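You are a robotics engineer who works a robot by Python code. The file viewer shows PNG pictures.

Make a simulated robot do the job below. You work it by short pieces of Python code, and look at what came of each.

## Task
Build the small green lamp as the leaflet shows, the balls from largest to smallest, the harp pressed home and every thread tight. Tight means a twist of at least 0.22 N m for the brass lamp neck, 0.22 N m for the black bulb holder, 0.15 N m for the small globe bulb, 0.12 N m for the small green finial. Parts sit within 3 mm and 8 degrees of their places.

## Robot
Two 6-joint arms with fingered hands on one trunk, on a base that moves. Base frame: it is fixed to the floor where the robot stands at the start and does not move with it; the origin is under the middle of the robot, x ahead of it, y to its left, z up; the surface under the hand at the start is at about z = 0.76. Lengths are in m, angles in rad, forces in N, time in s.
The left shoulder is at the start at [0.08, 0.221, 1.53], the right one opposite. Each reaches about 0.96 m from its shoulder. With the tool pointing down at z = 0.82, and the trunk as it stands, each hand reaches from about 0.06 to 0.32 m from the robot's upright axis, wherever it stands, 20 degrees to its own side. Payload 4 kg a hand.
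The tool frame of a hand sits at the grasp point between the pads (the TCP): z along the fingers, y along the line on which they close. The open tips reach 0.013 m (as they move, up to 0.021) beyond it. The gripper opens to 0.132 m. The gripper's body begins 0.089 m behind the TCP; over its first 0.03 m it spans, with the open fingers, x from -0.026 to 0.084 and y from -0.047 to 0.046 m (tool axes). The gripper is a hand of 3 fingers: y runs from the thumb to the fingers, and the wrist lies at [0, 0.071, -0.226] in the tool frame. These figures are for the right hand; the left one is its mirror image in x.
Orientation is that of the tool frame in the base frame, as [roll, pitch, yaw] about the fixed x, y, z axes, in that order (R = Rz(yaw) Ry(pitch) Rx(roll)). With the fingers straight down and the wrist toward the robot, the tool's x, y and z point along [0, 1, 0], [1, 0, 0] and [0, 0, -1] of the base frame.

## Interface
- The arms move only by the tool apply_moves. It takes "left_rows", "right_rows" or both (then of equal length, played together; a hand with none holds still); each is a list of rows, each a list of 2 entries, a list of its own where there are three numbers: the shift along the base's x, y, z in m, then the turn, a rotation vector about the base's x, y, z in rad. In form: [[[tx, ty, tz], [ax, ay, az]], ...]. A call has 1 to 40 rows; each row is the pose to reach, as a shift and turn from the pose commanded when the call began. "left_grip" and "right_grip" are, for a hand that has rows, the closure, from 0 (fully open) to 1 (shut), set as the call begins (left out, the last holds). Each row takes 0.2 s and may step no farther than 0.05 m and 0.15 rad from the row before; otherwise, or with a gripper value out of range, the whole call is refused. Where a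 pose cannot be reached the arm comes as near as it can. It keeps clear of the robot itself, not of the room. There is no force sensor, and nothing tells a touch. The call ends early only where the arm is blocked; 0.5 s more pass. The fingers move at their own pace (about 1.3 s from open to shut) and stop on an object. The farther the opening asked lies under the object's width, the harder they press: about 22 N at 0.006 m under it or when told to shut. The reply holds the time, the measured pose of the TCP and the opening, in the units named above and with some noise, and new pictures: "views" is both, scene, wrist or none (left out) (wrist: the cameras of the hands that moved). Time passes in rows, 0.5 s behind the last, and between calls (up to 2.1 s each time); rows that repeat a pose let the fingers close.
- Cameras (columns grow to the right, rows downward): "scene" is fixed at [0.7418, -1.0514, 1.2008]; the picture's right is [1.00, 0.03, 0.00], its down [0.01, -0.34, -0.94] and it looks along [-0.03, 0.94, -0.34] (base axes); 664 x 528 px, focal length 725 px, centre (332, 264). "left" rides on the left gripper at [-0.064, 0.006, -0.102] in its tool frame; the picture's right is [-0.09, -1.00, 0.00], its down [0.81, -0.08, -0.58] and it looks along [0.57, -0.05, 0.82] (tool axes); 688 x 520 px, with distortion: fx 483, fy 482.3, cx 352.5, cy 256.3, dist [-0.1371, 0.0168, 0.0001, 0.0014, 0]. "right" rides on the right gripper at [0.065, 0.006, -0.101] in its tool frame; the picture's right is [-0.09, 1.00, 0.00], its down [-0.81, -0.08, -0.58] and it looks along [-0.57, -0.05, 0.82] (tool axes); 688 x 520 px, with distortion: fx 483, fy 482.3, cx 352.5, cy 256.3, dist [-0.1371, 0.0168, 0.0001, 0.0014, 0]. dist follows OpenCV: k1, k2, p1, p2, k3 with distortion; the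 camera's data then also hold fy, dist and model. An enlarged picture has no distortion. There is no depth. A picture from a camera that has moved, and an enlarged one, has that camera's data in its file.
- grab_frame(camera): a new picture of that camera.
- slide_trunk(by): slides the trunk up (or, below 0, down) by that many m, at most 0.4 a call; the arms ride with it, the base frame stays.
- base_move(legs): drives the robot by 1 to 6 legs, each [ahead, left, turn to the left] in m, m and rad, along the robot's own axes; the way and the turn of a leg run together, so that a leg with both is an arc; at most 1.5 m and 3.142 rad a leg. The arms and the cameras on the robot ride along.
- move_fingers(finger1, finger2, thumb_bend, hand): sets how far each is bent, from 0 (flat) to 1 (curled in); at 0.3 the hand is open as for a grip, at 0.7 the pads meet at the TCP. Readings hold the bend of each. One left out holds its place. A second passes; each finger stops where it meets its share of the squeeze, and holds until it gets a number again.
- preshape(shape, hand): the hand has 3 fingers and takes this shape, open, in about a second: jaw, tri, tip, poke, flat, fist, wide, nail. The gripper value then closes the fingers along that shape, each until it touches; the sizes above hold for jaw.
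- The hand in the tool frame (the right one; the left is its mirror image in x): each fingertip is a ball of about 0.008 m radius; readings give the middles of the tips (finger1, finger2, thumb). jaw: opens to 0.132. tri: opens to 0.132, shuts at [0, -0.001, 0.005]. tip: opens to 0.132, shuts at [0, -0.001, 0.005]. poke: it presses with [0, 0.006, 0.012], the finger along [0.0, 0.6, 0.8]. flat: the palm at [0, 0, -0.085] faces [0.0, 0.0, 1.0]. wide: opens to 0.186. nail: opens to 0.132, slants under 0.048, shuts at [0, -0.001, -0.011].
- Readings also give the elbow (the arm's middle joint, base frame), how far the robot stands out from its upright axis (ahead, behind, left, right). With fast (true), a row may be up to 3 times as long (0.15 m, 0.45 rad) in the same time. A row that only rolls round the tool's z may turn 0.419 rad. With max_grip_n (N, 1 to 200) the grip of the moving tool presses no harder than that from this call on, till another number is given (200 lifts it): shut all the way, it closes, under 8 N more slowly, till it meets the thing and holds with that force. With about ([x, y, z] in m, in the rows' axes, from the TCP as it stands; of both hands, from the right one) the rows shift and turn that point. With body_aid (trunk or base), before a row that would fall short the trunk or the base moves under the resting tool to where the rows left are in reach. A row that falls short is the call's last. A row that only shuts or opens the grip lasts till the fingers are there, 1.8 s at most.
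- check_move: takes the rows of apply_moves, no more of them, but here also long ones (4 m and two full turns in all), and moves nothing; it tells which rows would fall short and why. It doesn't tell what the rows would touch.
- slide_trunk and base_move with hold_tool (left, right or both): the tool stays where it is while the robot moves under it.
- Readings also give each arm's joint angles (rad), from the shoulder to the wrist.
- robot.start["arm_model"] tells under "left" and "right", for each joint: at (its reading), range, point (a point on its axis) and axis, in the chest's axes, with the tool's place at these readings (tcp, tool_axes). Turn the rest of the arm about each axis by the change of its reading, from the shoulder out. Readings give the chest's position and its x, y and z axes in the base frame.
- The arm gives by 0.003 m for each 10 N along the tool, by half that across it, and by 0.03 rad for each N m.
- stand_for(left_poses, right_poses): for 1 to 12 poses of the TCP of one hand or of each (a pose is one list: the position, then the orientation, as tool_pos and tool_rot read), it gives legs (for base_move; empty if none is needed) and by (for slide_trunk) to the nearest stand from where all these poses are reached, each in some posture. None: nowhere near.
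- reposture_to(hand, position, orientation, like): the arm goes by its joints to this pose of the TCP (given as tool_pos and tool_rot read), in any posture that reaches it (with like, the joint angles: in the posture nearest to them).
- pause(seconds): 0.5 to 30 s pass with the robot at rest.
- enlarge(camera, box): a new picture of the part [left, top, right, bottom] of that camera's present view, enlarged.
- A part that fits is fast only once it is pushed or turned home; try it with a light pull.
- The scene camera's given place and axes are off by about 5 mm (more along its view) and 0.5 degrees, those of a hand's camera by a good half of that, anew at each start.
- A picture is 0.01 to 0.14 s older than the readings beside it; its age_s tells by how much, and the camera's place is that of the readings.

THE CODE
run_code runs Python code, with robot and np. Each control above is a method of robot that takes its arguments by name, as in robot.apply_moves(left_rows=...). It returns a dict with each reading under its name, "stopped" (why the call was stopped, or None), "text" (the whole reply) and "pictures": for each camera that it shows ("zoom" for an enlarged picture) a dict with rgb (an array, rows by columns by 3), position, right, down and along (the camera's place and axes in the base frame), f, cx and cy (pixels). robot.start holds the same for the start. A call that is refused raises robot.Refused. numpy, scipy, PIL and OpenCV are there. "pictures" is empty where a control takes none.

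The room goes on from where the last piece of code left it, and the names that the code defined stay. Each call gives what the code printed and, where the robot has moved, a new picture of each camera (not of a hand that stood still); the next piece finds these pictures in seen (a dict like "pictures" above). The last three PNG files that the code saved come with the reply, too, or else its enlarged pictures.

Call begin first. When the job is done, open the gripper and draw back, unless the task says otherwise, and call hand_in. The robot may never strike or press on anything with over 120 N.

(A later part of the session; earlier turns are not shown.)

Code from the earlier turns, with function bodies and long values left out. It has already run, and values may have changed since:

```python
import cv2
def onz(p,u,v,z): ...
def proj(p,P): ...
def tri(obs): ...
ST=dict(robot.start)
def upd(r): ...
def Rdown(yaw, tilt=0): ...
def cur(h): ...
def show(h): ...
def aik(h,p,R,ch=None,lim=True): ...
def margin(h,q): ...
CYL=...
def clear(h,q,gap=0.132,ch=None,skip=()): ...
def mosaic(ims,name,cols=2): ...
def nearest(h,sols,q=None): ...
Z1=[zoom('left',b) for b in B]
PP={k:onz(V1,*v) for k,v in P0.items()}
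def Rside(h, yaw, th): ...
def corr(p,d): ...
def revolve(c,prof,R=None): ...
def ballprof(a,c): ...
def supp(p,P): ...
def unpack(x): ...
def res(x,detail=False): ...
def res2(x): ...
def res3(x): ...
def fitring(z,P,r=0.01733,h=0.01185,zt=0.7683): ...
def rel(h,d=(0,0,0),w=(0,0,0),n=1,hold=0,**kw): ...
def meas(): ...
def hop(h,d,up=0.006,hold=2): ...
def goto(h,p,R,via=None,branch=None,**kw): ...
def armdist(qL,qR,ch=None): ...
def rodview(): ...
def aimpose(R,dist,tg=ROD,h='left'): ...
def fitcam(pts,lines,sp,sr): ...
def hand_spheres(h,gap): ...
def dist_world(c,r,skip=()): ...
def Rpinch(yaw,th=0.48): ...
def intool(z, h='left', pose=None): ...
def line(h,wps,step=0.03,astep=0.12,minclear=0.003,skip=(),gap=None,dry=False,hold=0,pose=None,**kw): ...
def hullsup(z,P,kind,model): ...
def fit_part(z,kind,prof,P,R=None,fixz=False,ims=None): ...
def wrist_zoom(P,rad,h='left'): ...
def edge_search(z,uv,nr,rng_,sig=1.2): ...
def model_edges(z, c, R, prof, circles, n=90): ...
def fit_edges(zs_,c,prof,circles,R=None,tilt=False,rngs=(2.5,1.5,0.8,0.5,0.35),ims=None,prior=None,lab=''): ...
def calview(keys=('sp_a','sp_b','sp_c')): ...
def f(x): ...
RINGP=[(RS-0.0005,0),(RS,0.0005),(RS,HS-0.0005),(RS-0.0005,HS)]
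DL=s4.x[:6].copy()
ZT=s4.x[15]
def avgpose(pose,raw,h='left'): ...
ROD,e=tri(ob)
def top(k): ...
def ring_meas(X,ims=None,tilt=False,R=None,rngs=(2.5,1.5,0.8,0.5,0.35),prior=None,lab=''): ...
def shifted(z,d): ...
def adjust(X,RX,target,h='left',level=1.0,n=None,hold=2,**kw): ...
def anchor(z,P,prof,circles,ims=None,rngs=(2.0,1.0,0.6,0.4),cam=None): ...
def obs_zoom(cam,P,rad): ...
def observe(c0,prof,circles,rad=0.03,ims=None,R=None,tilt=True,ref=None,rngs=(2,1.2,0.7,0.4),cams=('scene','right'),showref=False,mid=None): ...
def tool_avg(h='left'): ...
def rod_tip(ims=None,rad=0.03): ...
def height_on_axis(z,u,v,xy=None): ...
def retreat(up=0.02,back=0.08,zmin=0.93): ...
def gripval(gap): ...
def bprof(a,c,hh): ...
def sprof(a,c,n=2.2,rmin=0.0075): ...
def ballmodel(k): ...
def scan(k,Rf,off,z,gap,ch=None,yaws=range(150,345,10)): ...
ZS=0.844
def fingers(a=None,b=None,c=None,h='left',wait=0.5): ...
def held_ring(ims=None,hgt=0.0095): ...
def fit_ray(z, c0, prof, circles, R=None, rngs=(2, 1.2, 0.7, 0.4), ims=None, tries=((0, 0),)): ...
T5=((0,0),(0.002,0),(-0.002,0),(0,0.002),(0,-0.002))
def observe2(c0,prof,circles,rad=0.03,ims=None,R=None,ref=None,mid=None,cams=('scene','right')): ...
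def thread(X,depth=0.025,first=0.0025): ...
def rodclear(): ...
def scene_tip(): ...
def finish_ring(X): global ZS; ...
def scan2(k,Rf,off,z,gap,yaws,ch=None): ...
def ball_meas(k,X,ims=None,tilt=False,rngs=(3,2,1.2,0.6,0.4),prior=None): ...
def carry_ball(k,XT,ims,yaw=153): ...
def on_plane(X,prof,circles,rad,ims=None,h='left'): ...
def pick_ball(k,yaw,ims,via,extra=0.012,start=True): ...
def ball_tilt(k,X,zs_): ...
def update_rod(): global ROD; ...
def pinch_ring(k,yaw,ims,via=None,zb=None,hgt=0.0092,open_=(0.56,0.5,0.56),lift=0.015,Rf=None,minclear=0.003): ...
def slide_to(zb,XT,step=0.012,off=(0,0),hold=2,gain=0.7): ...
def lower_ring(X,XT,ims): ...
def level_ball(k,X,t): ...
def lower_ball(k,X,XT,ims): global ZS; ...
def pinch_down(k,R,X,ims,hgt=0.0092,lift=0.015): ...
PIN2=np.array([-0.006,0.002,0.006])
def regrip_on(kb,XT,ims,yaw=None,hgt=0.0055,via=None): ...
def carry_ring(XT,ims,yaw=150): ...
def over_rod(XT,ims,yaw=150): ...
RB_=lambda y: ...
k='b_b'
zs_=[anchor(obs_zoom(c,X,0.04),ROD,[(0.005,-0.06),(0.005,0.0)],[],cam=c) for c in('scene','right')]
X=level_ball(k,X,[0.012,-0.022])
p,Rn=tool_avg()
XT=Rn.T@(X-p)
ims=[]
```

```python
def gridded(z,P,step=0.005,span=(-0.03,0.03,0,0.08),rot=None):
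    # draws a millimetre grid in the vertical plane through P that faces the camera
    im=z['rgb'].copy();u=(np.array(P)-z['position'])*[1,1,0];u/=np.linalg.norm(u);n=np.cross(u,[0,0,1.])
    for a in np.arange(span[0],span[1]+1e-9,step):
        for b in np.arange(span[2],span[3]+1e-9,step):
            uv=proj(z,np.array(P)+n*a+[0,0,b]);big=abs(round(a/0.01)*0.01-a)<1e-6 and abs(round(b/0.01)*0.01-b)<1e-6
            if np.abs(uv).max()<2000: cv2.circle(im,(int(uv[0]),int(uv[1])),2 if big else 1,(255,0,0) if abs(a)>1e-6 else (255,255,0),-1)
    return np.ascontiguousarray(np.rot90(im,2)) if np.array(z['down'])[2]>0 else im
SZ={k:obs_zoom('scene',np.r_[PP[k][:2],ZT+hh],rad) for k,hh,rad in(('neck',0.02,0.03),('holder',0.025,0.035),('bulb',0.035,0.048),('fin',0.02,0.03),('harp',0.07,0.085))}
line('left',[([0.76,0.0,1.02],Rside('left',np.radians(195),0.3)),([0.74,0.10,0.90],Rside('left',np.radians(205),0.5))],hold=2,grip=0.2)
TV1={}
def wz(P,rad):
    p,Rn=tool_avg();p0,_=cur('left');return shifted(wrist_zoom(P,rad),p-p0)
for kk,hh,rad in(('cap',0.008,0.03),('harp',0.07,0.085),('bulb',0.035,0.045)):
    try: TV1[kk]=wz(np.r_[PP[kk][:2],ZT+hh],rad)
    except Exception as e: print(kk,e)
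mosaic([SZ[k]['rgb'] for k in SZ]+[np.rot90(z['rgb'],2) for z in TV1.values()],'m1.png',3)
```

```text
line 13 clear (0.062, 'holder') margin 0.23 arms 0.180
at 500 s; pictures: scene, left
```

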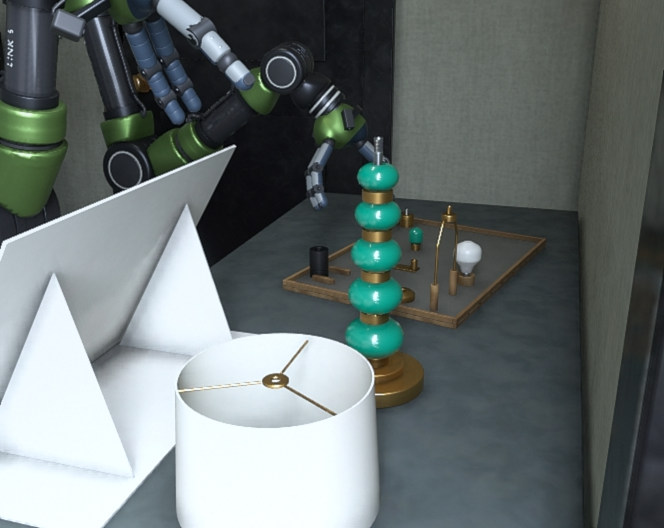

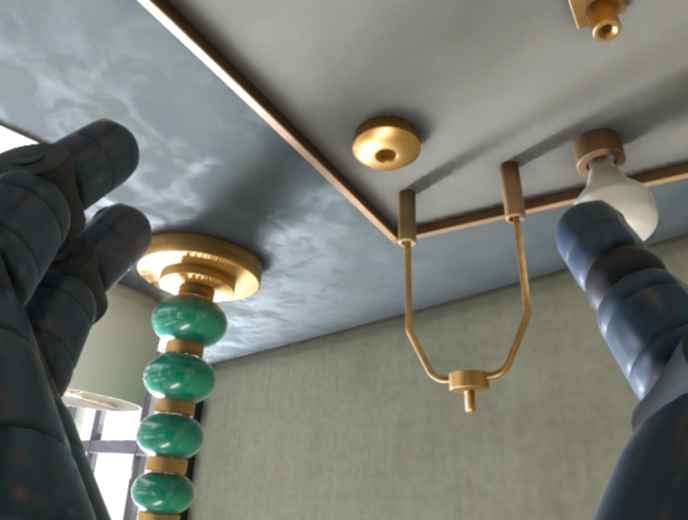

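View /workdir/runs/start0/m1.png

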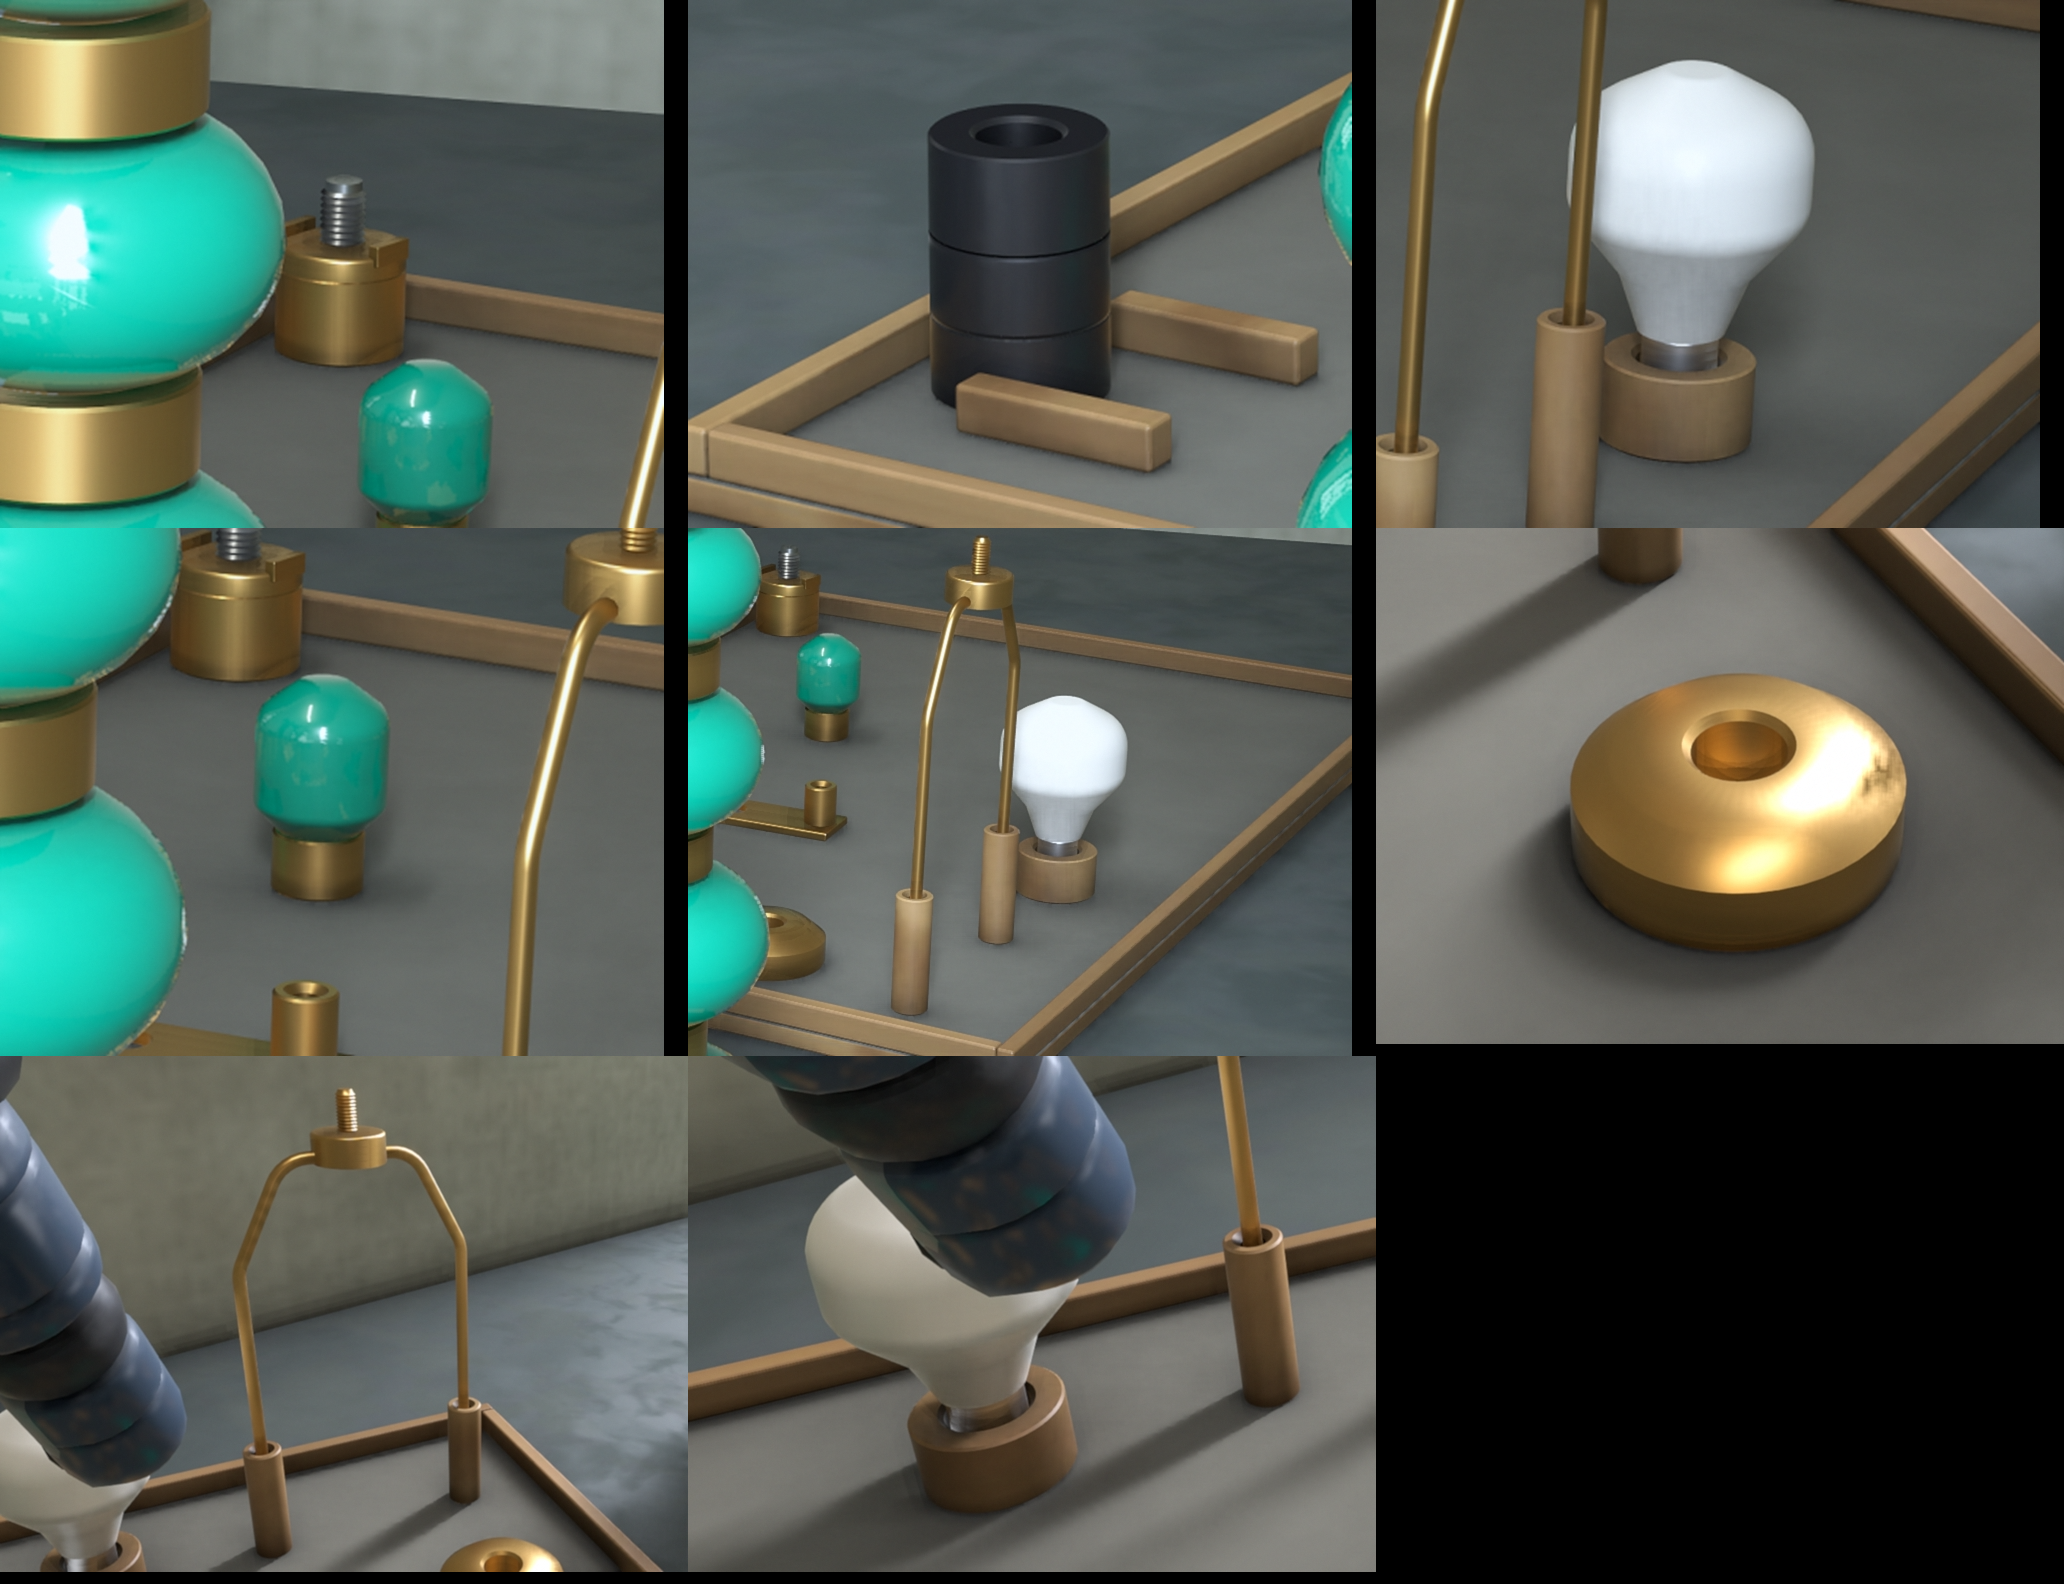

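```python
def un(u,v): return 688-u,516-v
hz=SZ['harp'];hl=TV1['harp'];HP={}
for n,a,b in[('stud',(294,12),(345,35)),('hub',(292,46),(348,76)),('tubeA',(226,368),(464,348)),('tubeB',(313,302),(264,393)),('kneeA',(239,195),(461,190)),('kneeB',(327,135),(240,220))]:
    HP[n],e=tri([(hz,*a),(hl,*un(*b))]);print(n,HP[n],e)
print('legs',np.linalg.norm(HP['tubeA']-HP['tubeB']),np.linalg.norm(HP['kneeA']-HP['kneeB']))
Z1c=[corr(z,DL) for z in Z1]
def wid(z,P,px): return px/z['f']*((P-z['position'])@z['along'])
X,e=tri([(SZ['holder'],1019-688,131),(Z1c[0],342,181)]);print('holder top',X,e,wid(SZ['holder'],X,181),'hole',wid(SZ['holder'],X,100),wid(SZ['holder'],X,88),'grooves',[height_on_axis(SZ['holder'],331,v,X[:2])-ZT for v in(230,312)]);PP['holder']=X
X,e=tri([(SZ['neck'],343,181),(Z1c[5],1721-1376,898-516)]);print('neck stud top',X,e,'dia',wid(SZ['neck'],X,130),'stud',wid(SZ['neck'],X,45),'face',height_on_axis(SZ['neck'],341,245,X[:2])-ZT,'bottom',height_on_axis(SZ['neck'],340,347,X[:2])-ZT);PP['neck']=X
X,e=tri([(SZ['bulb'],1694-1376,69),(Z1c[3],160,850-516)]);print('bulb top',X,e,wid(SZ['bulb'],X,245),'cap',wid(SZ['bulb'],X,78),[height_on_axis(SZ['bulb'],310,v,X[:2])-ZT for v in(150,205,262,330,352)]);PP['bulb']=X
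X=onz(SZ['fin'],317,884-528,ZT);print('fin',X,wid(SZ['fin'],X,133),wid(SZ['fin'],X,91),[height_on_axis(SZ['fin'],322,v-528,X[:2])-ZT for v in(681,728,800,828)]);PP['fin']=X
z=TV1['cap'];best=[]
for r_ in(0.0195,0.02,0.0205,0.021):
  for h1 in(0.007,0.008,0.009):
    prof=[(r_-0.0005,0),(r_,0.0005),(r_,h1),(0.012,0.0138)];x,g=fit_ray(z,np.r_[PP['cap'][:2],ZT],prof,[],tries=T5);best.append((g,r_,h1,x))
g,r_,h1,x=max(best,key=lambda b:b[0]);c=z['position'];X=c+(x-c)*(ZT-c[2])/(x[2]-c[2]);print('cap',g,r_,h1,X,'hole z',height_on_axis(z,*un(1739-1376,745-528),X[:2])-ZT,'dia',wid(z,X+[0,0,0.008],335));PP['cap']=X
```

```text
stud [ 0.8777 -0.0135  0.9169] [0.0002 0.0002]
hub [ 0.8775 -0.0134  0.9054] [0. 0.]
tubeA [ 0.8579 -0.0437  0.8063] [0.0002 0.0002]
tubeB [0.8935 0.0183 0.8065] [0.0001 0.0001]
kneeA [ 0.8593 -0.0447  0.8655] [0.0003 0.0003]
kneeB [0.8949 0.018  0.8659] [0.0002 0.0002]
legs 0.0714837715727298 0.07210455660106257
holder top [0.6814 0.0929 0.8153] [0.0001 0.0001] 0.031638992678238664 hole 0.01748010645206556 0.015382493677817695 grooves [np.float64(0.029697068301059337), np.float64(0.014389471722211944)]
neck stud top [0.8465 0.3895 0.8057] [0.0001 0.0001] dia 0.02800638346142041 stud 0.009694517352030143 face 0.02426780359593561 bottom 0.0013315891144906056
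bulb top [0.9209 0.0659 0.8384] [0.0008 0.0008] 0.04434298659763501 cap 0.014117358998430739 [np.float64(0.055126484670115605), np.float64(0.04459319197087597), np.float64(0.033611930598385964), np.float64(0.020424214929098405), np.float64(0.016137120240728886)]
fin [0.8531 0.2409 0.7673] 0.026015730471556905 0.01780023663843367 [np.float64(0.0413634458412232), np.float64(0.031869472072673544), np.float64(0.01723902105199726), np.float64(0.011520930928726969)]
cap 0.96 0.02 0.009 [ 0.8133 -0.0013  0.7673] hole z 0.013859269567912724 dia 0.040010418052844825
at 500 s; pictures: none, as the robot has not moved
```

```python
del CYL['harp']
CYL['harpA']=[*HP['tubeA'][:2],0.007,0.87];CYL['harpB']=[*HP['tubeB'][:2],0.007,0.87];CYL['harp']=[*HP['hub'][:2],0.012,0.918]
for n,t in(('harpA2','kneeA'),('harpB2','kneeB')): CYL[n]=[*((HP[t]*0.65+HP['hub']*0.35)[:2]),0.005,0.90]
CYL['holder']=[*PP['holder'][:2],0.016,0.8155];CYL['neck']=[*PP['neck'][:2],0.015,0.795];CYL['neck2']=[*PP['neck'][:2],0.005,0.806]
CYL['bulb']=[*PP['bulb'][:2],0.0225,0.839];CYL['fin']=[*PP['fin'][:2],0.013,0.81];CYL['cap']=[*PP['cap'][:2],0.02,0.781]
scan2('cap',Rdown,np.array([0,0,0.005]),ZT+0.009,0.052,range(150,300,10))
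CAPP=[(0.0195,0),(0.02,0.0005),(0.02,0.0086),(0.012,0.0138)];CAPC=[(0.00655,0.0139)]
r=upd(robot.preshape(shape='nail',hand='left'));print(ST['left_fingertips'],ST['left_finger_gap'])
for g in(0.5,0.6,0.65,0.7,0.8):
    rel('left',grip=g,hold=2);print(g,(np.array(ST['left_fingertips'])*1000).round(1).tolist(),ST['left_finger_gap'])
```

```text
160 (-0.012, 'harp') m 0.02 | 170 (-0.012, 'harp') m 0.23 | 180 (-0.011, 'harp') m 0.43 | 190 (-0.001, 'harp') m 0.62 | 200 (0.002, 'rim') m 0.68 | 210 (0.0, 'rim') m 0.60 | 220 (-0.0, 'rim') m 0.51 | 230 (0.0, 'rim') m 0.42 | 240 (0.001, 'rim') m 0.34 | 250 (0.0, 'rim') m 0.26 | 260 (-0.0, 'rim') m 0.19 | 270 (0.0, 'rim') m 0.13 | 280 (0.002, 'rim') m 0.09 | 290 (-0.003, 'harpA') m 0.09 | 
[[-0.0127, 0.0739, 0.0049], [0.0117, 0.0737, 0.005], [0.0003, -0.0746, 0.0035]] 0.1302
0.5 [[-11.7, 41.3, 1.6], [11.8, 41.0, 0.9], [-0.3, -42.8, 0.0]] 0.0662
0.6 [[-11.8, 34.0, -6.9], [11.7, 33.9, -6.4], [-0.3, -34.8, -8.1]] 0.0534
0.65 [[-12.5, 30.6, -10.9], [12.3, 31.5, -11.0], [0.2, -31.7, -11.7]] 0.0457
0.7 [[-12.6, 27.2, -11.2], [11.9, 27.9, -11.3], [-0.2, -28.6, -11.4]] 0.0396
0.8 [[-11.6, 21.7, -11.3], [12.3, 21.0, -11.1], [-0.1, -22.0, -11.9]] 0.0265
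at 508 s; pictures: scene, left
```

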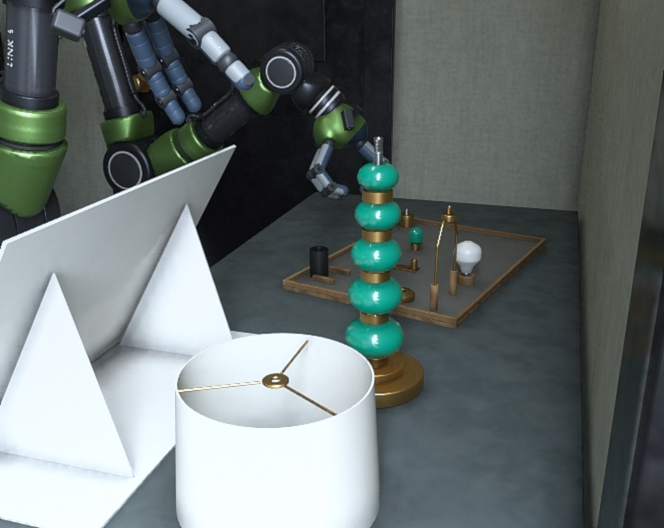

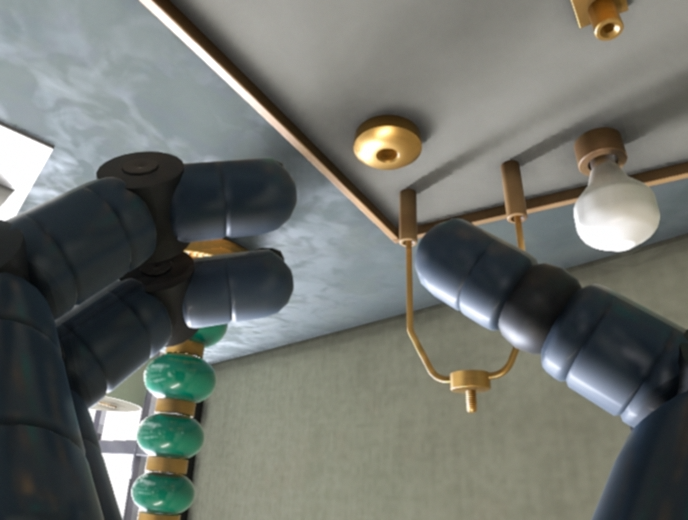

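```python
r=upd(robot.preshape(shape='jaw',hand='left'))
OFF=np.array([0,0.0,0.0045])
R=Rdown(np.radians(238));X=np.r_[PP['cap'][:2],ZT];tgt=X+[0,0,0.0095]-R@OFF
line('left',[(tgt+[-0.04,0.04,0.10],Rside('left',np.radians(225),0.2)),(tgt+[-0.005,0,0.05],R),(tgt+[0,0,0.022],R)],hold=2,grip=gripval(0.049),gap=0.05,skip=('cap',),max_grip_n=10,step=0.02);show('left')
ims=[]
def part_meas(X,prof,circ,rad,ims=None,tilt=False,R=None,rngs=(2.5,1.5,0.8,0.5,0.35),prior=None,zc=0.006,h='left'):
    z=wrist_zoom(X+[0,0,zc],rad,h)
    X,RX,inl=fit_edges(z,X,prof,circ,R=R,tilt=tilt,ims=ims,rngs=rngs,prior=prior);print('part',X,RX[:,2],inl);return X,RX
X,_=part_meas(X,CAPP,CAPC,0.032,ims);p,Rn=cur('left');print((np.array(ST['left_fingertips'])*1000).round(1).tolist(),X+[0,0,0.0095]-Rn@OFF-p)
q=nearest('left',aik('left',X+[0,0,0.0095]-Rn@OFF,R));print(clear('left',q,0.049,skip=('cap','table')),clear('left',q,0.049,skip=('cap','table','rim')))
ims.append(obs_zoom('scene',X+[0,0,0.06],0.1)['rgb']);mosaic(ims,'m1.png',2)
```

```text
line 10 clear (0.013, 'harp') margin 0.24 arms 0.229
left pos [ 0.8148 -0.0009  0.801 ] rot [-3.136 -0.006 -0.563] gap 0.0495 q [-0.316  0.641  0.     1.089 -0.714 -1.707 -1.644] t 511.2
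part [ 0.8146 -0.0027  0.7672] [ 0. -0.  1.] [0.89]
[[-11.9, 33.2, 4.9], [11.9, 33.1, 5.1], [0.1, -32.9, 4.2]] [-0.0002 -0.0018 -0.0198]
(0.001, 'rim') (0.009, 'harpA2')
at 511 s; pictures: scene, left, m1.png
```

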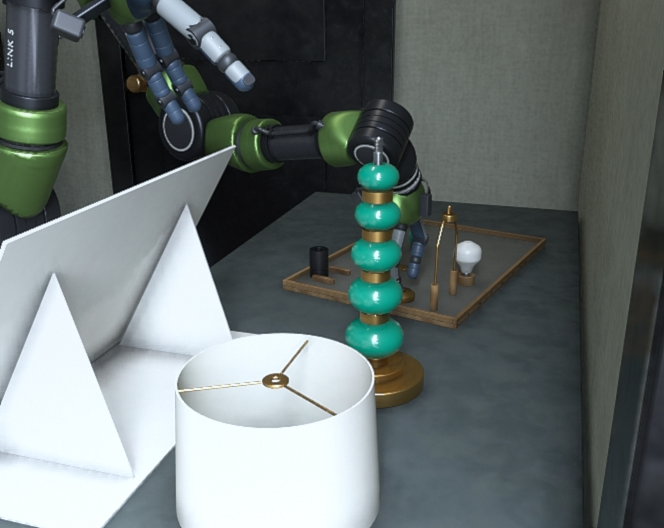

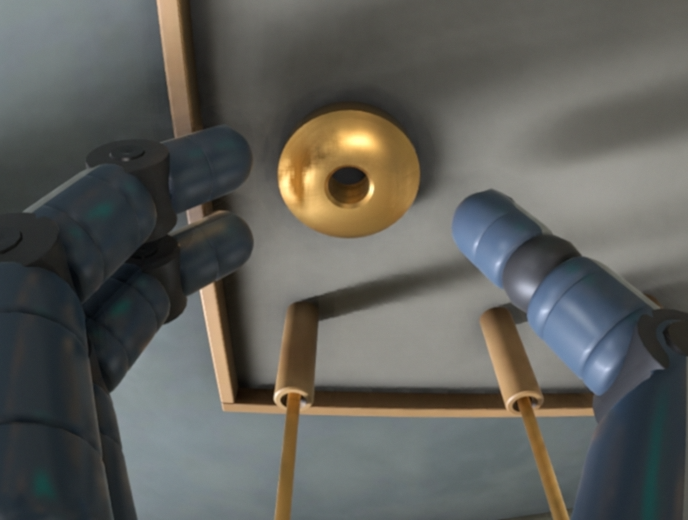

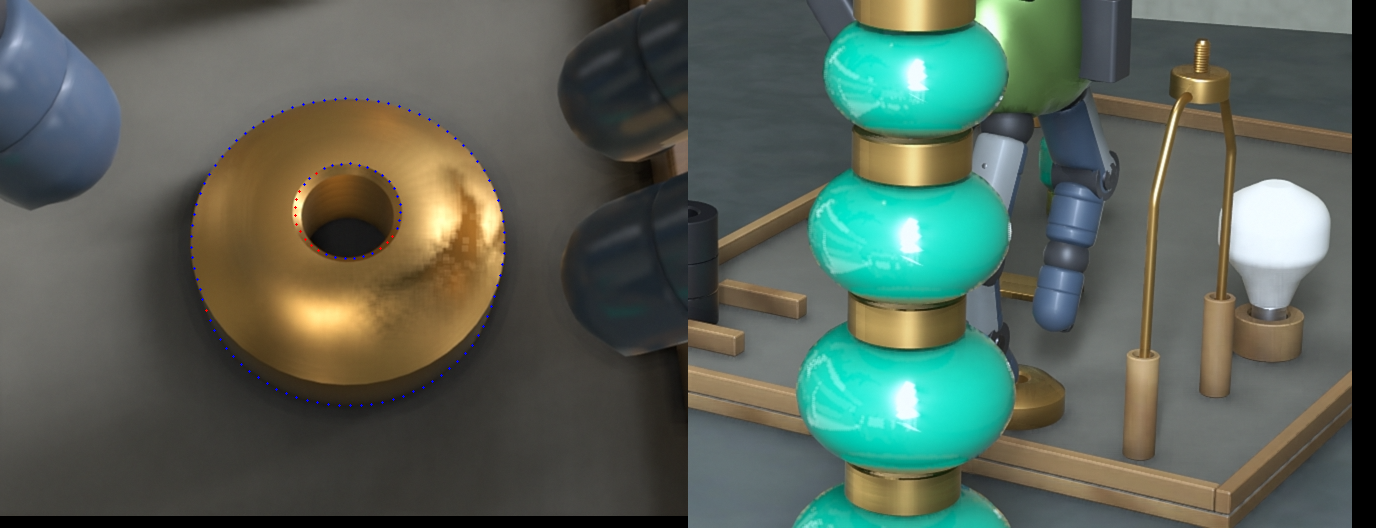

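```python
OFF=np.array([0,0.0035,0.0045]);d=X+[0,0,0.0092]-Rn@OFF-p
rel('left',[d[0],d[1],-0.006],hold=1);rel('left',[0,0,d[2]+0.006],n=3,hold=2);ims=[]
X,_=part_meas(X,CAPP,CAPC,0.032,ims);p,Rn=cur('left');d=X+[0,0,0.0092]-Rn@OFF-p;print('err',d*1000)
if d[2]<-0.0008: rel('left',[0,0,d[2]],hold=1)
rel('left',grip=1.0,hold=4);print(ST['left_finger_gap'],(np.array(ST['left_fingertips'])*1000).round(1).tolist())
rel('left',[0,0,0.012],n=4,hold=1);p,Rn=cur('left')
X,RX=part_meas(p+Rn@[0,0.0015,0.015],CAPP,CAPC,0.032,ims,tilt=True,prior=[100]*3);print(Rn.T@(X-p),ST['left_finger_gap'])
upd(robot.pause(seconds=6));p,Rn=cur('left')
X,RX=part_meas(X,CAPP,CAPC,0.032,ims,tilt=True,prior=[100]*3);XT=Rn.T@(X-p);print(XT,ST['left_finger_gap'],(np.array(ST['left_fingertips'])*1000).round(1).tolist())
mosaic(ims,'m1.png',2)
```

```text
part [ 0.8141 -0.0024  0.7673] [ 0. -0.  1.] [0.9]
err [ 2.4008  1.0116 -0.4009]
0.0326 [[-11.5, 24.0, 4.4], [12.0, 25.5, 5.4], [0.1, -24.2, 2.8]]
part [ 0.8151 -0.0017  0.7791] [ 0.0054 -0.0272  0.9996] [0.83]
[0.0013 0.002  0.0138] 0.0326
part [ 0.8155 -0.0016  0.7792] [0.0104 0.0035 0.9999] [0.83]
[0.0014 0.0014 0.0139] 0.0321 [[-12.2, 23.2, 4.6], [11.8, 23.7, 5.2], [0.5, -24.8, 3.8]]
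at 522 s; pictures: scene, left, m1.png
```

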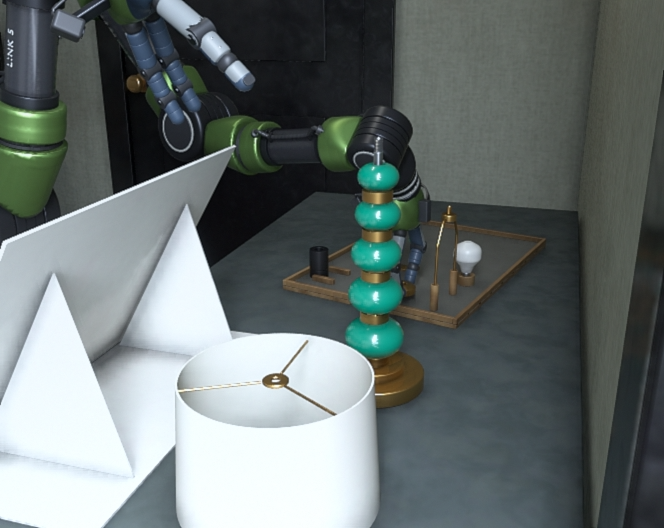

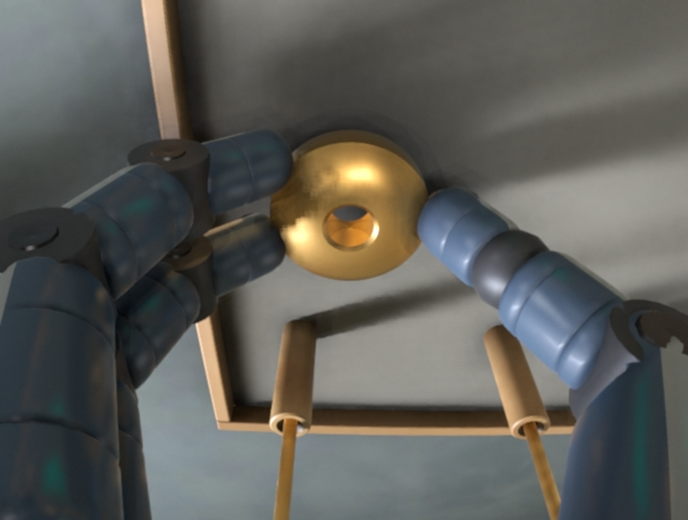

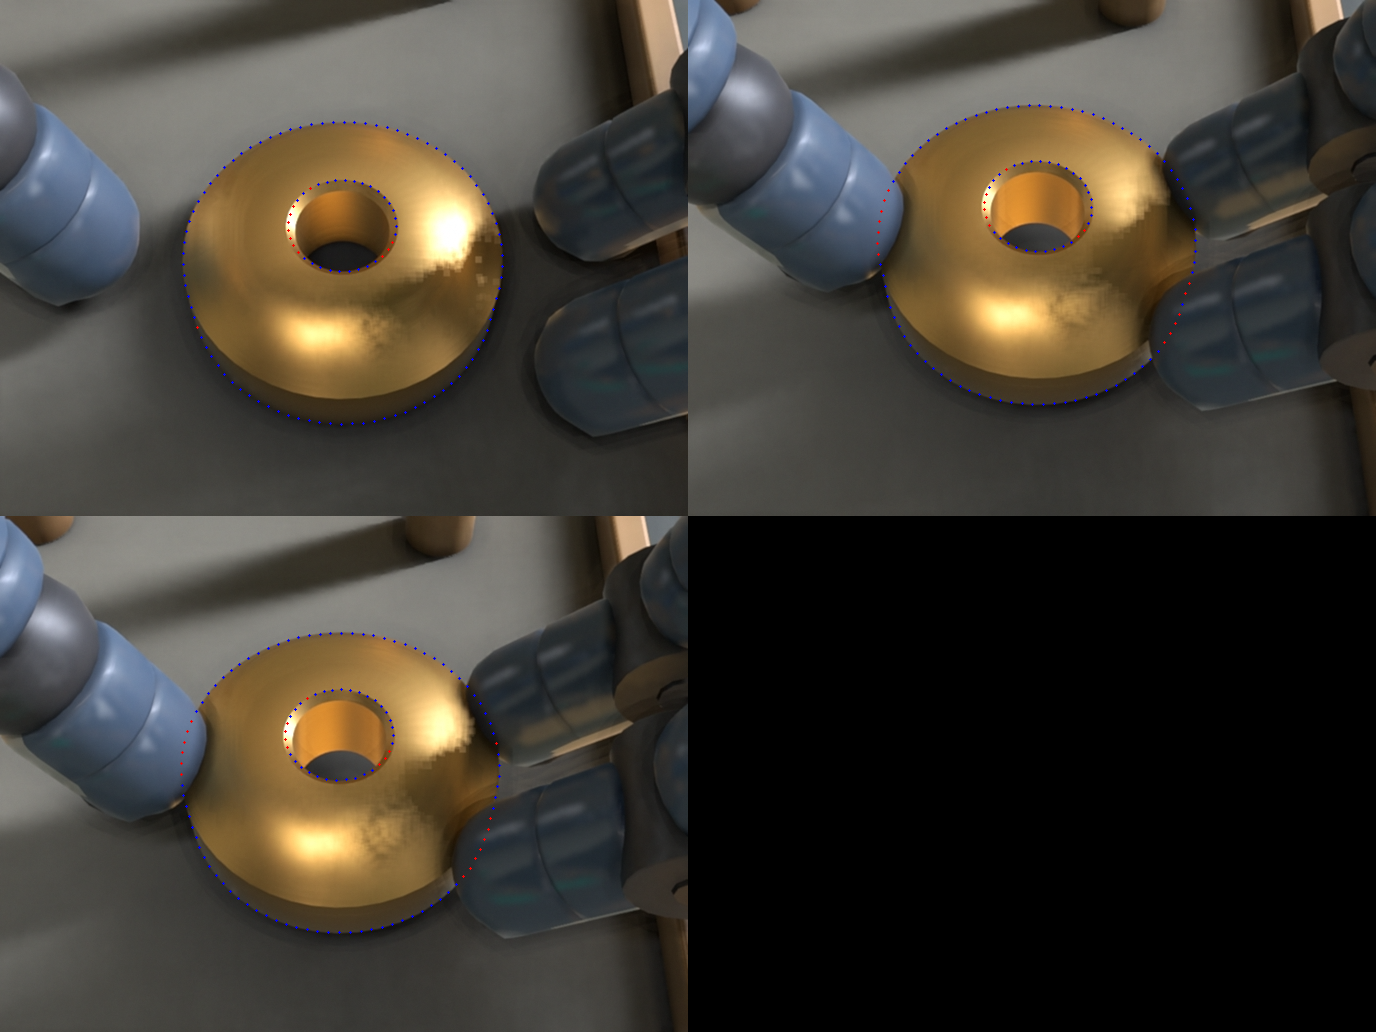

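```python
for i in range(2):
    upd(robot.pause(seconds=6));p,Rn=cur('left')
    X,RX=part_meas(X,CAPP,CAPC,0.032,None,tilt=True,prior=[100]*3);XT=Rn.T@(X-p);print(XT,ST['left_finger_gap'],(np.array(ST['left_fingertips'])*1000).round(1).tolist())
```

```text
part [ 0.8155 -0.0016  0.7792] [0.011  0.004  0.9999] [0.81]
[0.0014 0.0014 0.0139] 0.0321 [[-12.2, 23.2, 4.6], [11.8, 23.7, 5.2], [0.5, -24.8, 3.8]]
part [ 0.8155 -0.0016  0.7792] [0.0112 0.0044 0.9999] [0.8]
[0.0014 0.0014 0.0139] 0.0321 [[-12.2, 23.2, 4.6], [11.8, 23.7, 5.2], [0.5, -24.8, 3.8]]
at 534 s; pictures: scene, 1146_zoom.png, 1149_zoom.png
```

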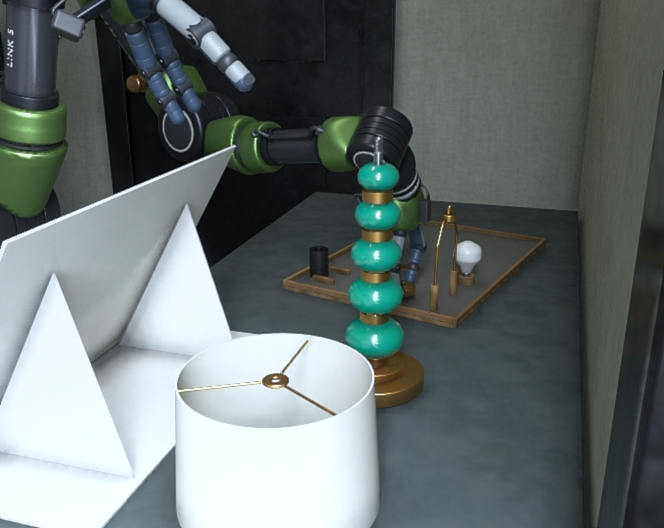

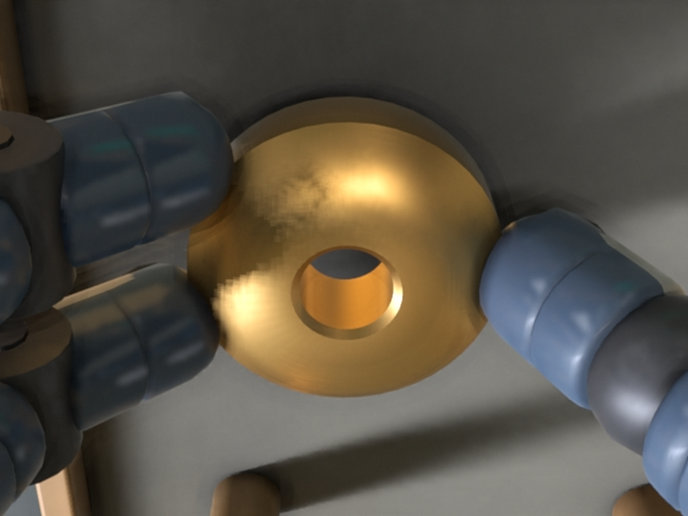

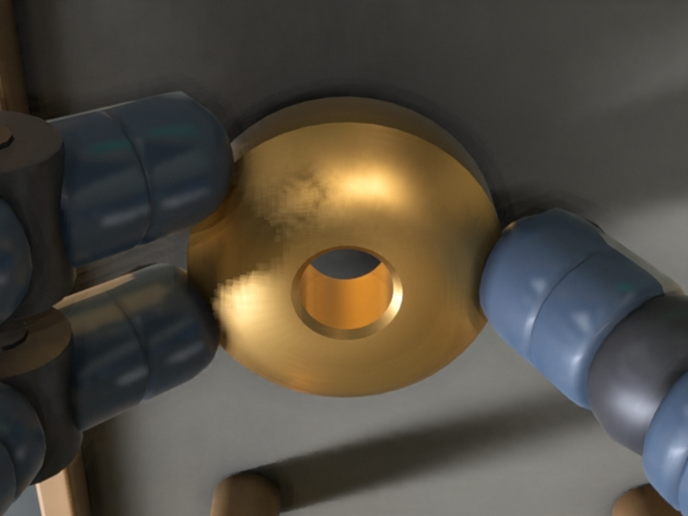

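```python
del CYL['cap'];p,Rn=cur('left');R=Rdown(np.radians(155));tgt=ROD+[0,0,0.009]-R@XT
line('left',[(p+[-0.005,0.003,0.02],Rn),(p+[-0.04,0.02,0.08],Rdown(np.radians(225))),([0.77,-0.02,1.0],Rdown(np.radians(195))),(tgt+[0,0.07,0.015],R),(tgt+[0,0,0.006],R),(tgt,R)],step=0.022,astep=0.08,hold=2,minclear=0.0)
p,Rn=cur('left');X,RX=part_meas(p+Rn@XT,CAPP,CAPC,0.032,None,tilt=True,prior=[100]*3,rngs=(1.5,1.0,0.6,0.4));XT=Rn.T@(X-p);print(XT,ST['left_finger_gap'])
REF=(ROD,[(0.005,-0.028),(0.005,0.0)],[])
X=observe2(X,CAPP,[],ref=REF);rel('left',ROD+[0,0,0.004]-X,hold=2);ims=[];X=observe2(ROD+[0,0,0.004],CAPP,[],ims=ims,ref=REF);mosaic(ims,'m1.png',2)
```

```text
line 26 clear (0.019, 'rod') margin 0.12 arms 0.119
part [ 0.7626 -0.2569  1.068 ] [ 0.0679 -0.0243  0.9974] [0.21]
[0.0012 0.002  0.0135] 0.0
scene anchor 0.05 [0.53]; right anchor -0.24 [0.69]; part - ref [-2.84  1.52 11.99] z2 9.4 [0.21, 0.14]
scene anchor 0.01 [0.61]; right anchor -0.09 [0.58]; part - ref [2.64 0.9  4.65] z2 1.4 [0.26, 0.17]
at 548 s; pictures: scene, left, m1.png
```

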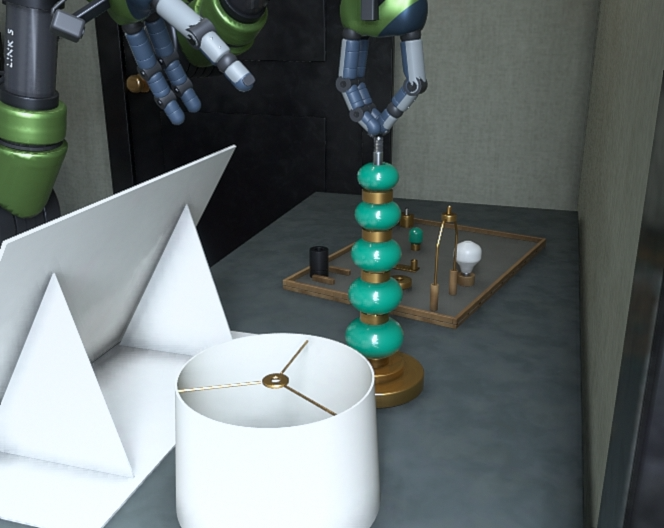

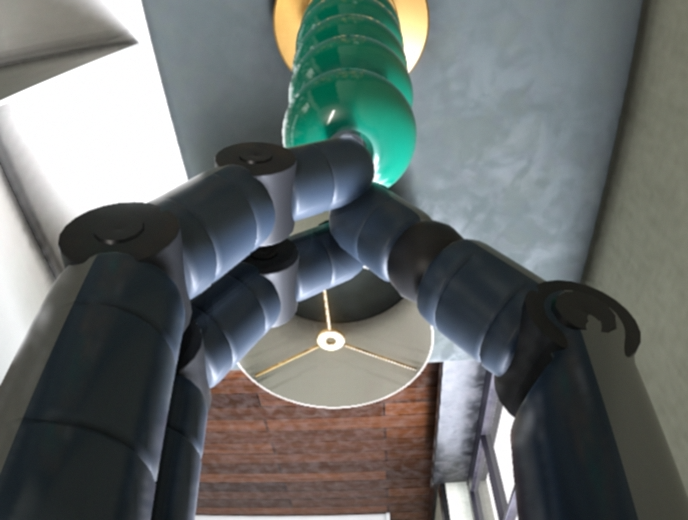

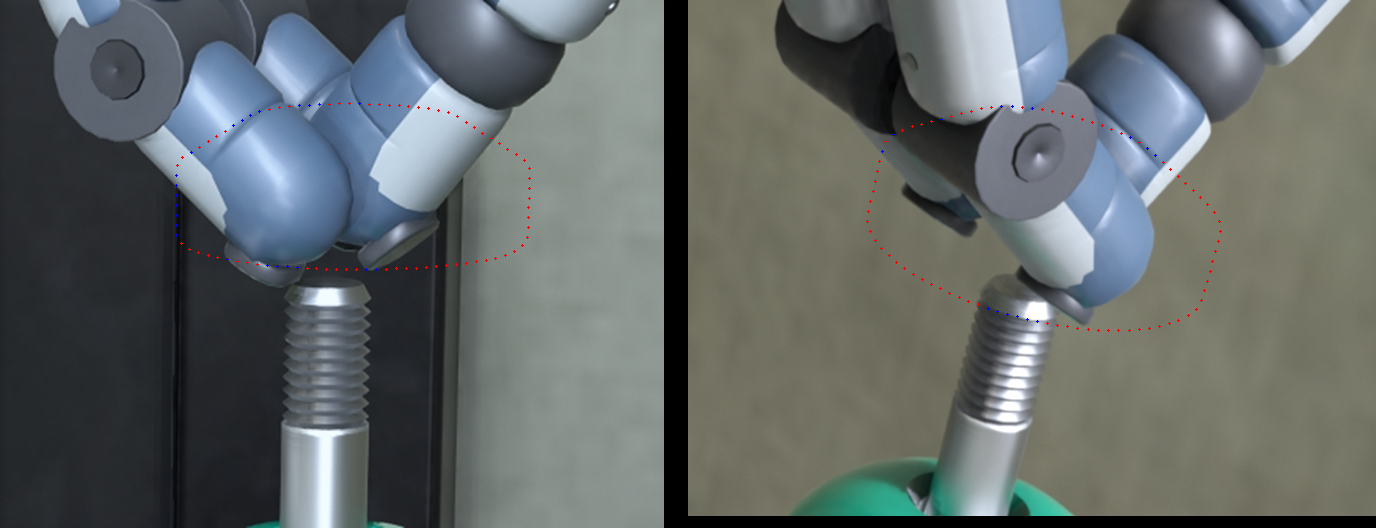

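```python
rel('left',[0,0,0.03],n=2,grip=0.5);update_rod()
line('left',[([0.77,-0.10,1.09],Rdown(np.radians(180))),([0.76,0.08,0.93],Rside('left',np.radians(205),0.1))],hold=2,grip=0.2)
ims=[obs_zoom('scene',np.array([0.815,0.06,0.775]),0.07)['rgb']];mosaic(ims,'m1.png',1)
```

```text
rod moved [ 0.   -0.01  0.  ] 0.81
line 15 clear (0.045, 'rod') margin 0.17 arms 0.137
at 555 s; pictures: scene, left, m1.png
```

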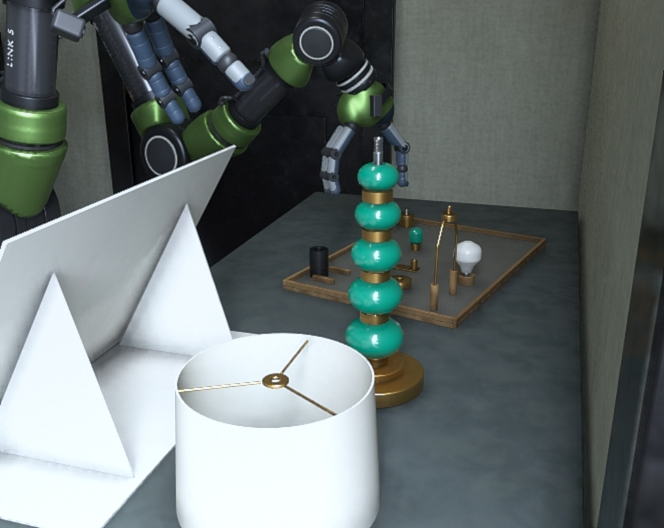

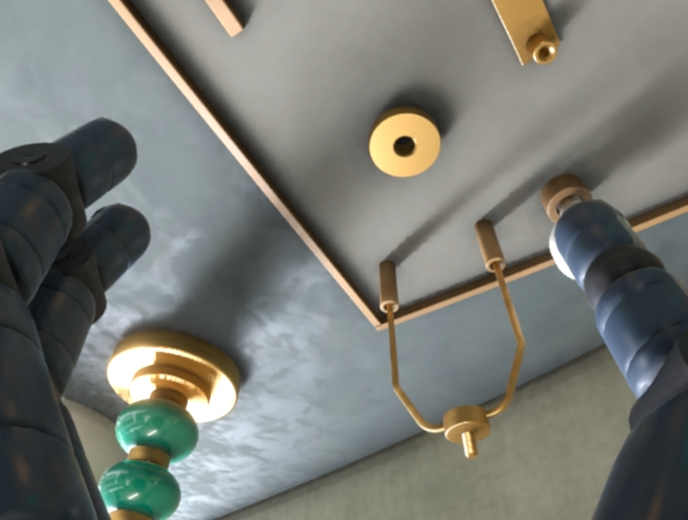

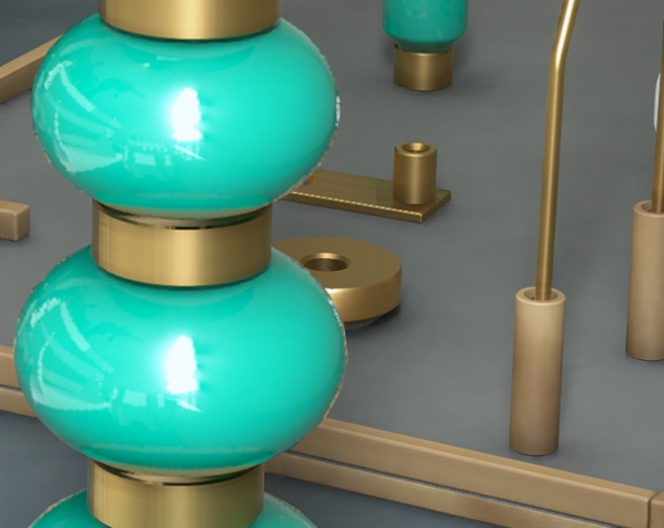

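```python
CAPI=[(0.012,0.0001),(0.02,0.0053),(0.02,0.0134),(0.0195,0.0139)];CAPIC=[(0.00655,0.0139)]
pic=intool(robot.grab_frame(camera='left')['pictures']['left'],'left',cur('left'));X=onz(pic,404,146,ZT+0.0139);X[2]=ZT
ims=[];X,_=on_plane(X,CAPI,CAPIC,0.032,ims);PP['cap']=X;CYL['cap']=[*X[:2],0.02,0.781]
scan2('cap',Rdown,np.array([0,0,0.005]),ZT+0.009,0.052,range(170,290,10))
P=np.r_[ROD[:2],ZS+0.0096]
for th in(-np.pi/2,np.pi/2):
    print('th',th)
    for az in range(-130,-30,10):
        yaw=np.radians(az-90 if th>0 else az+90);R=Rpinch(yaw,th)
        for q in aik('left',P-R@PIN2,R):
            print('  ',az,np.round(q,2),clear('left',q,0.05,skip=('rod','stack')),'m %.2f'%margin('left',q),'arms %.2f'%armdist(q,ST['right_joint angles']))
```

```text
on plane [0.8113 0.0463 0.7673] 0.85
170 (0.011, 'harpB') m 0.14 | 180 (0.017, 'harpB') m 0.34 | 190 (0.018, 'bulb') m 0.53 | 200 (0.02, 'bulb') m 0.68 | 210 (0.025, 'bulb') m 0.60 | 220 (0.031, 'harp') m 0.51 | 230 (0.03, 'harp') m 0.42 | 240 (0.027, 'saddle1') m 0.33 | 250 (0.026, 'saddle1') m 0.24 | 260 (0.028, 'saddle1') m 0.16 | 270 (0.028, 'harpA') m 0.08 | 280 (0.02, 'harp') m 0.02 | 
th -1.5707963267948966
   -90 [-0.22  0.78  0.    0.8   1.73 -1.75  0.23] (0.051, 'harp') m 0.26 arms 0.13
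   -90 [-0.22  0.78  0.    0.8  -1.41  1.75 -2.92] (0.051, 'harp') m 0.09 arms 0.13
   -80 [-0.24  0.62  0.    1.09  1.72 -1.54  0.32] (0.07, 'harp') m 0.47 arms 0.12
   -80 [-0.24  0.62  0.    1.09 -1.42  1.54 -2.82] (0.07, 'harp') m 0.18 arms 0.12
   -70 [-0.28  0.5   0.    1.28  1.68 -1.32  0.37] (0.065, 'board') m 0.69 arms 0.12
   -70 [-0.28  0.5   0.    1.28 -1.46  1.32 -2.77] (0.065, 'board') m 0.23 arms 0.12
   -60 [-0.33  0.42  0.    1.42  1.61 -1.1   0.41] (0.048, 'board') m 0.91 arms 0.11
   -60 [-0.33  0.42  0.    1.42 -1.53  1.1  -2.73] (0.048, 'board') m 0.27 arms 0.11
   -50 [-0.4   0.35  0.    1.52  1.52 -0.86  0.45] (0.021, 'board') m 1.05 arms 0.10
   -50 [-0.4   0.35  0.    1.52 -1.63  0.86 -2.69] (0.021, 'board') m 0.31 arms 0.10
   -40 [-0.48  0.31  0.    1.57  1.39 -0.63  0.52] (-0.009, 'board') m 0.99 arms 0.09
   -40 [-0.48  0.31  0.    1.57 -1.75  0.63 -2.62] (-0.009, 'board') m 0.38 arms 0.09
th 1.5707963267948966
   -130 [-0.21  0.95  0.    0.61  1.41 -1.1  -2.89] (0.089, 'harp') m 0.11 arms 0.15
   -130 [-0.21  0.95  0.    0.61 -1.74  1.1   0.25] (0.089, 'harp') m 0.58 arms 0.15
   -120 [-0.22  0.75  0.    0.99  1.26 -0.96 -2.64] (0.094, 'harp') m 0.36 arms 0.14
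   -120 [-0.22  0.75  0.    0.99 -1.88  0.96  0.5 ] (0.094, 'harp') m 0.95 arms 0.14
   -110 [-0.25  0.62  0.    1.22  1.08 -0.82 -2.42] (0.111, 'harp') m 0.58 arms 0.14
   -110 [-0.25  0.62  0.    1.22 -2.06  0.82  0.72] (0.111, 'harp') m 0.80 arms 0.14
   -100 [-0.28  0.51  0.    1.4   0.82 -0.69 -2.16] (0.112, 'board') m 0.84 arms 0.13
   -100 [-0.28  0.51  0.    1.4  -2.32  0.69  0.98] (0.112, 'board') m 0.55 arms 0.13
   -90 [-0.34  0.43  0.    1.53  0.48 -0.6  -1.83] (0.084, 'board') m 1.04 arms 0.13
   -90 [-0.34  0.43  0.    1.53 -2.67  0.6   1.31] (0.084, 'board') m 0.20 arms 0.13
   -80 [-0.41  0.37  0.    1.62  0.04 -0.58 -1.42] (0.05, 'board') m 0.95 arms 0.13
   -70 [-0.49  0.34  0.    1.67 -0.4  -0.63 -1.02] (0.017, 'board') m 0.90 arms 0.12
   -70 [-0.49  0.34  0.    1.67  2.74  0.63  2.12] (0.017, 'board') m 0.12 arms 0.12
   -60 [-0.58  0.34  0.    1.67 -0.75 -0.77 -0.72] (-0.014, 'board') m 0.89 arms 0.11
   -60 [-0.58  0.34  0.    1.67  2.4   0.77  2.43] (-0.014, 'board') m 0.47 arms 0.11
   -50 [-0.66  0.36  0.    1.64 -1.   -0.94 -0.5 ] (-0.027, 'board') m 0.93 arms 0.08
   -50 [-0.66  0.36  0.    1.64  2.15  0.94  2.64] (-0.027, 'board') m 0.36 arms 0.08
   -40 [-0.73  0.41  0.    1.56 -1.17 -1.13 -0.35] (-0.027, 'board') m 0.88 arms 0.05
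   -40 [-0.73  0.41  0.    1.56  1.97  1.13  2.79] (-0.027, 'board') m 0.21 arms 0.05
at 555 s; pictures: 1174_zoom.png
```

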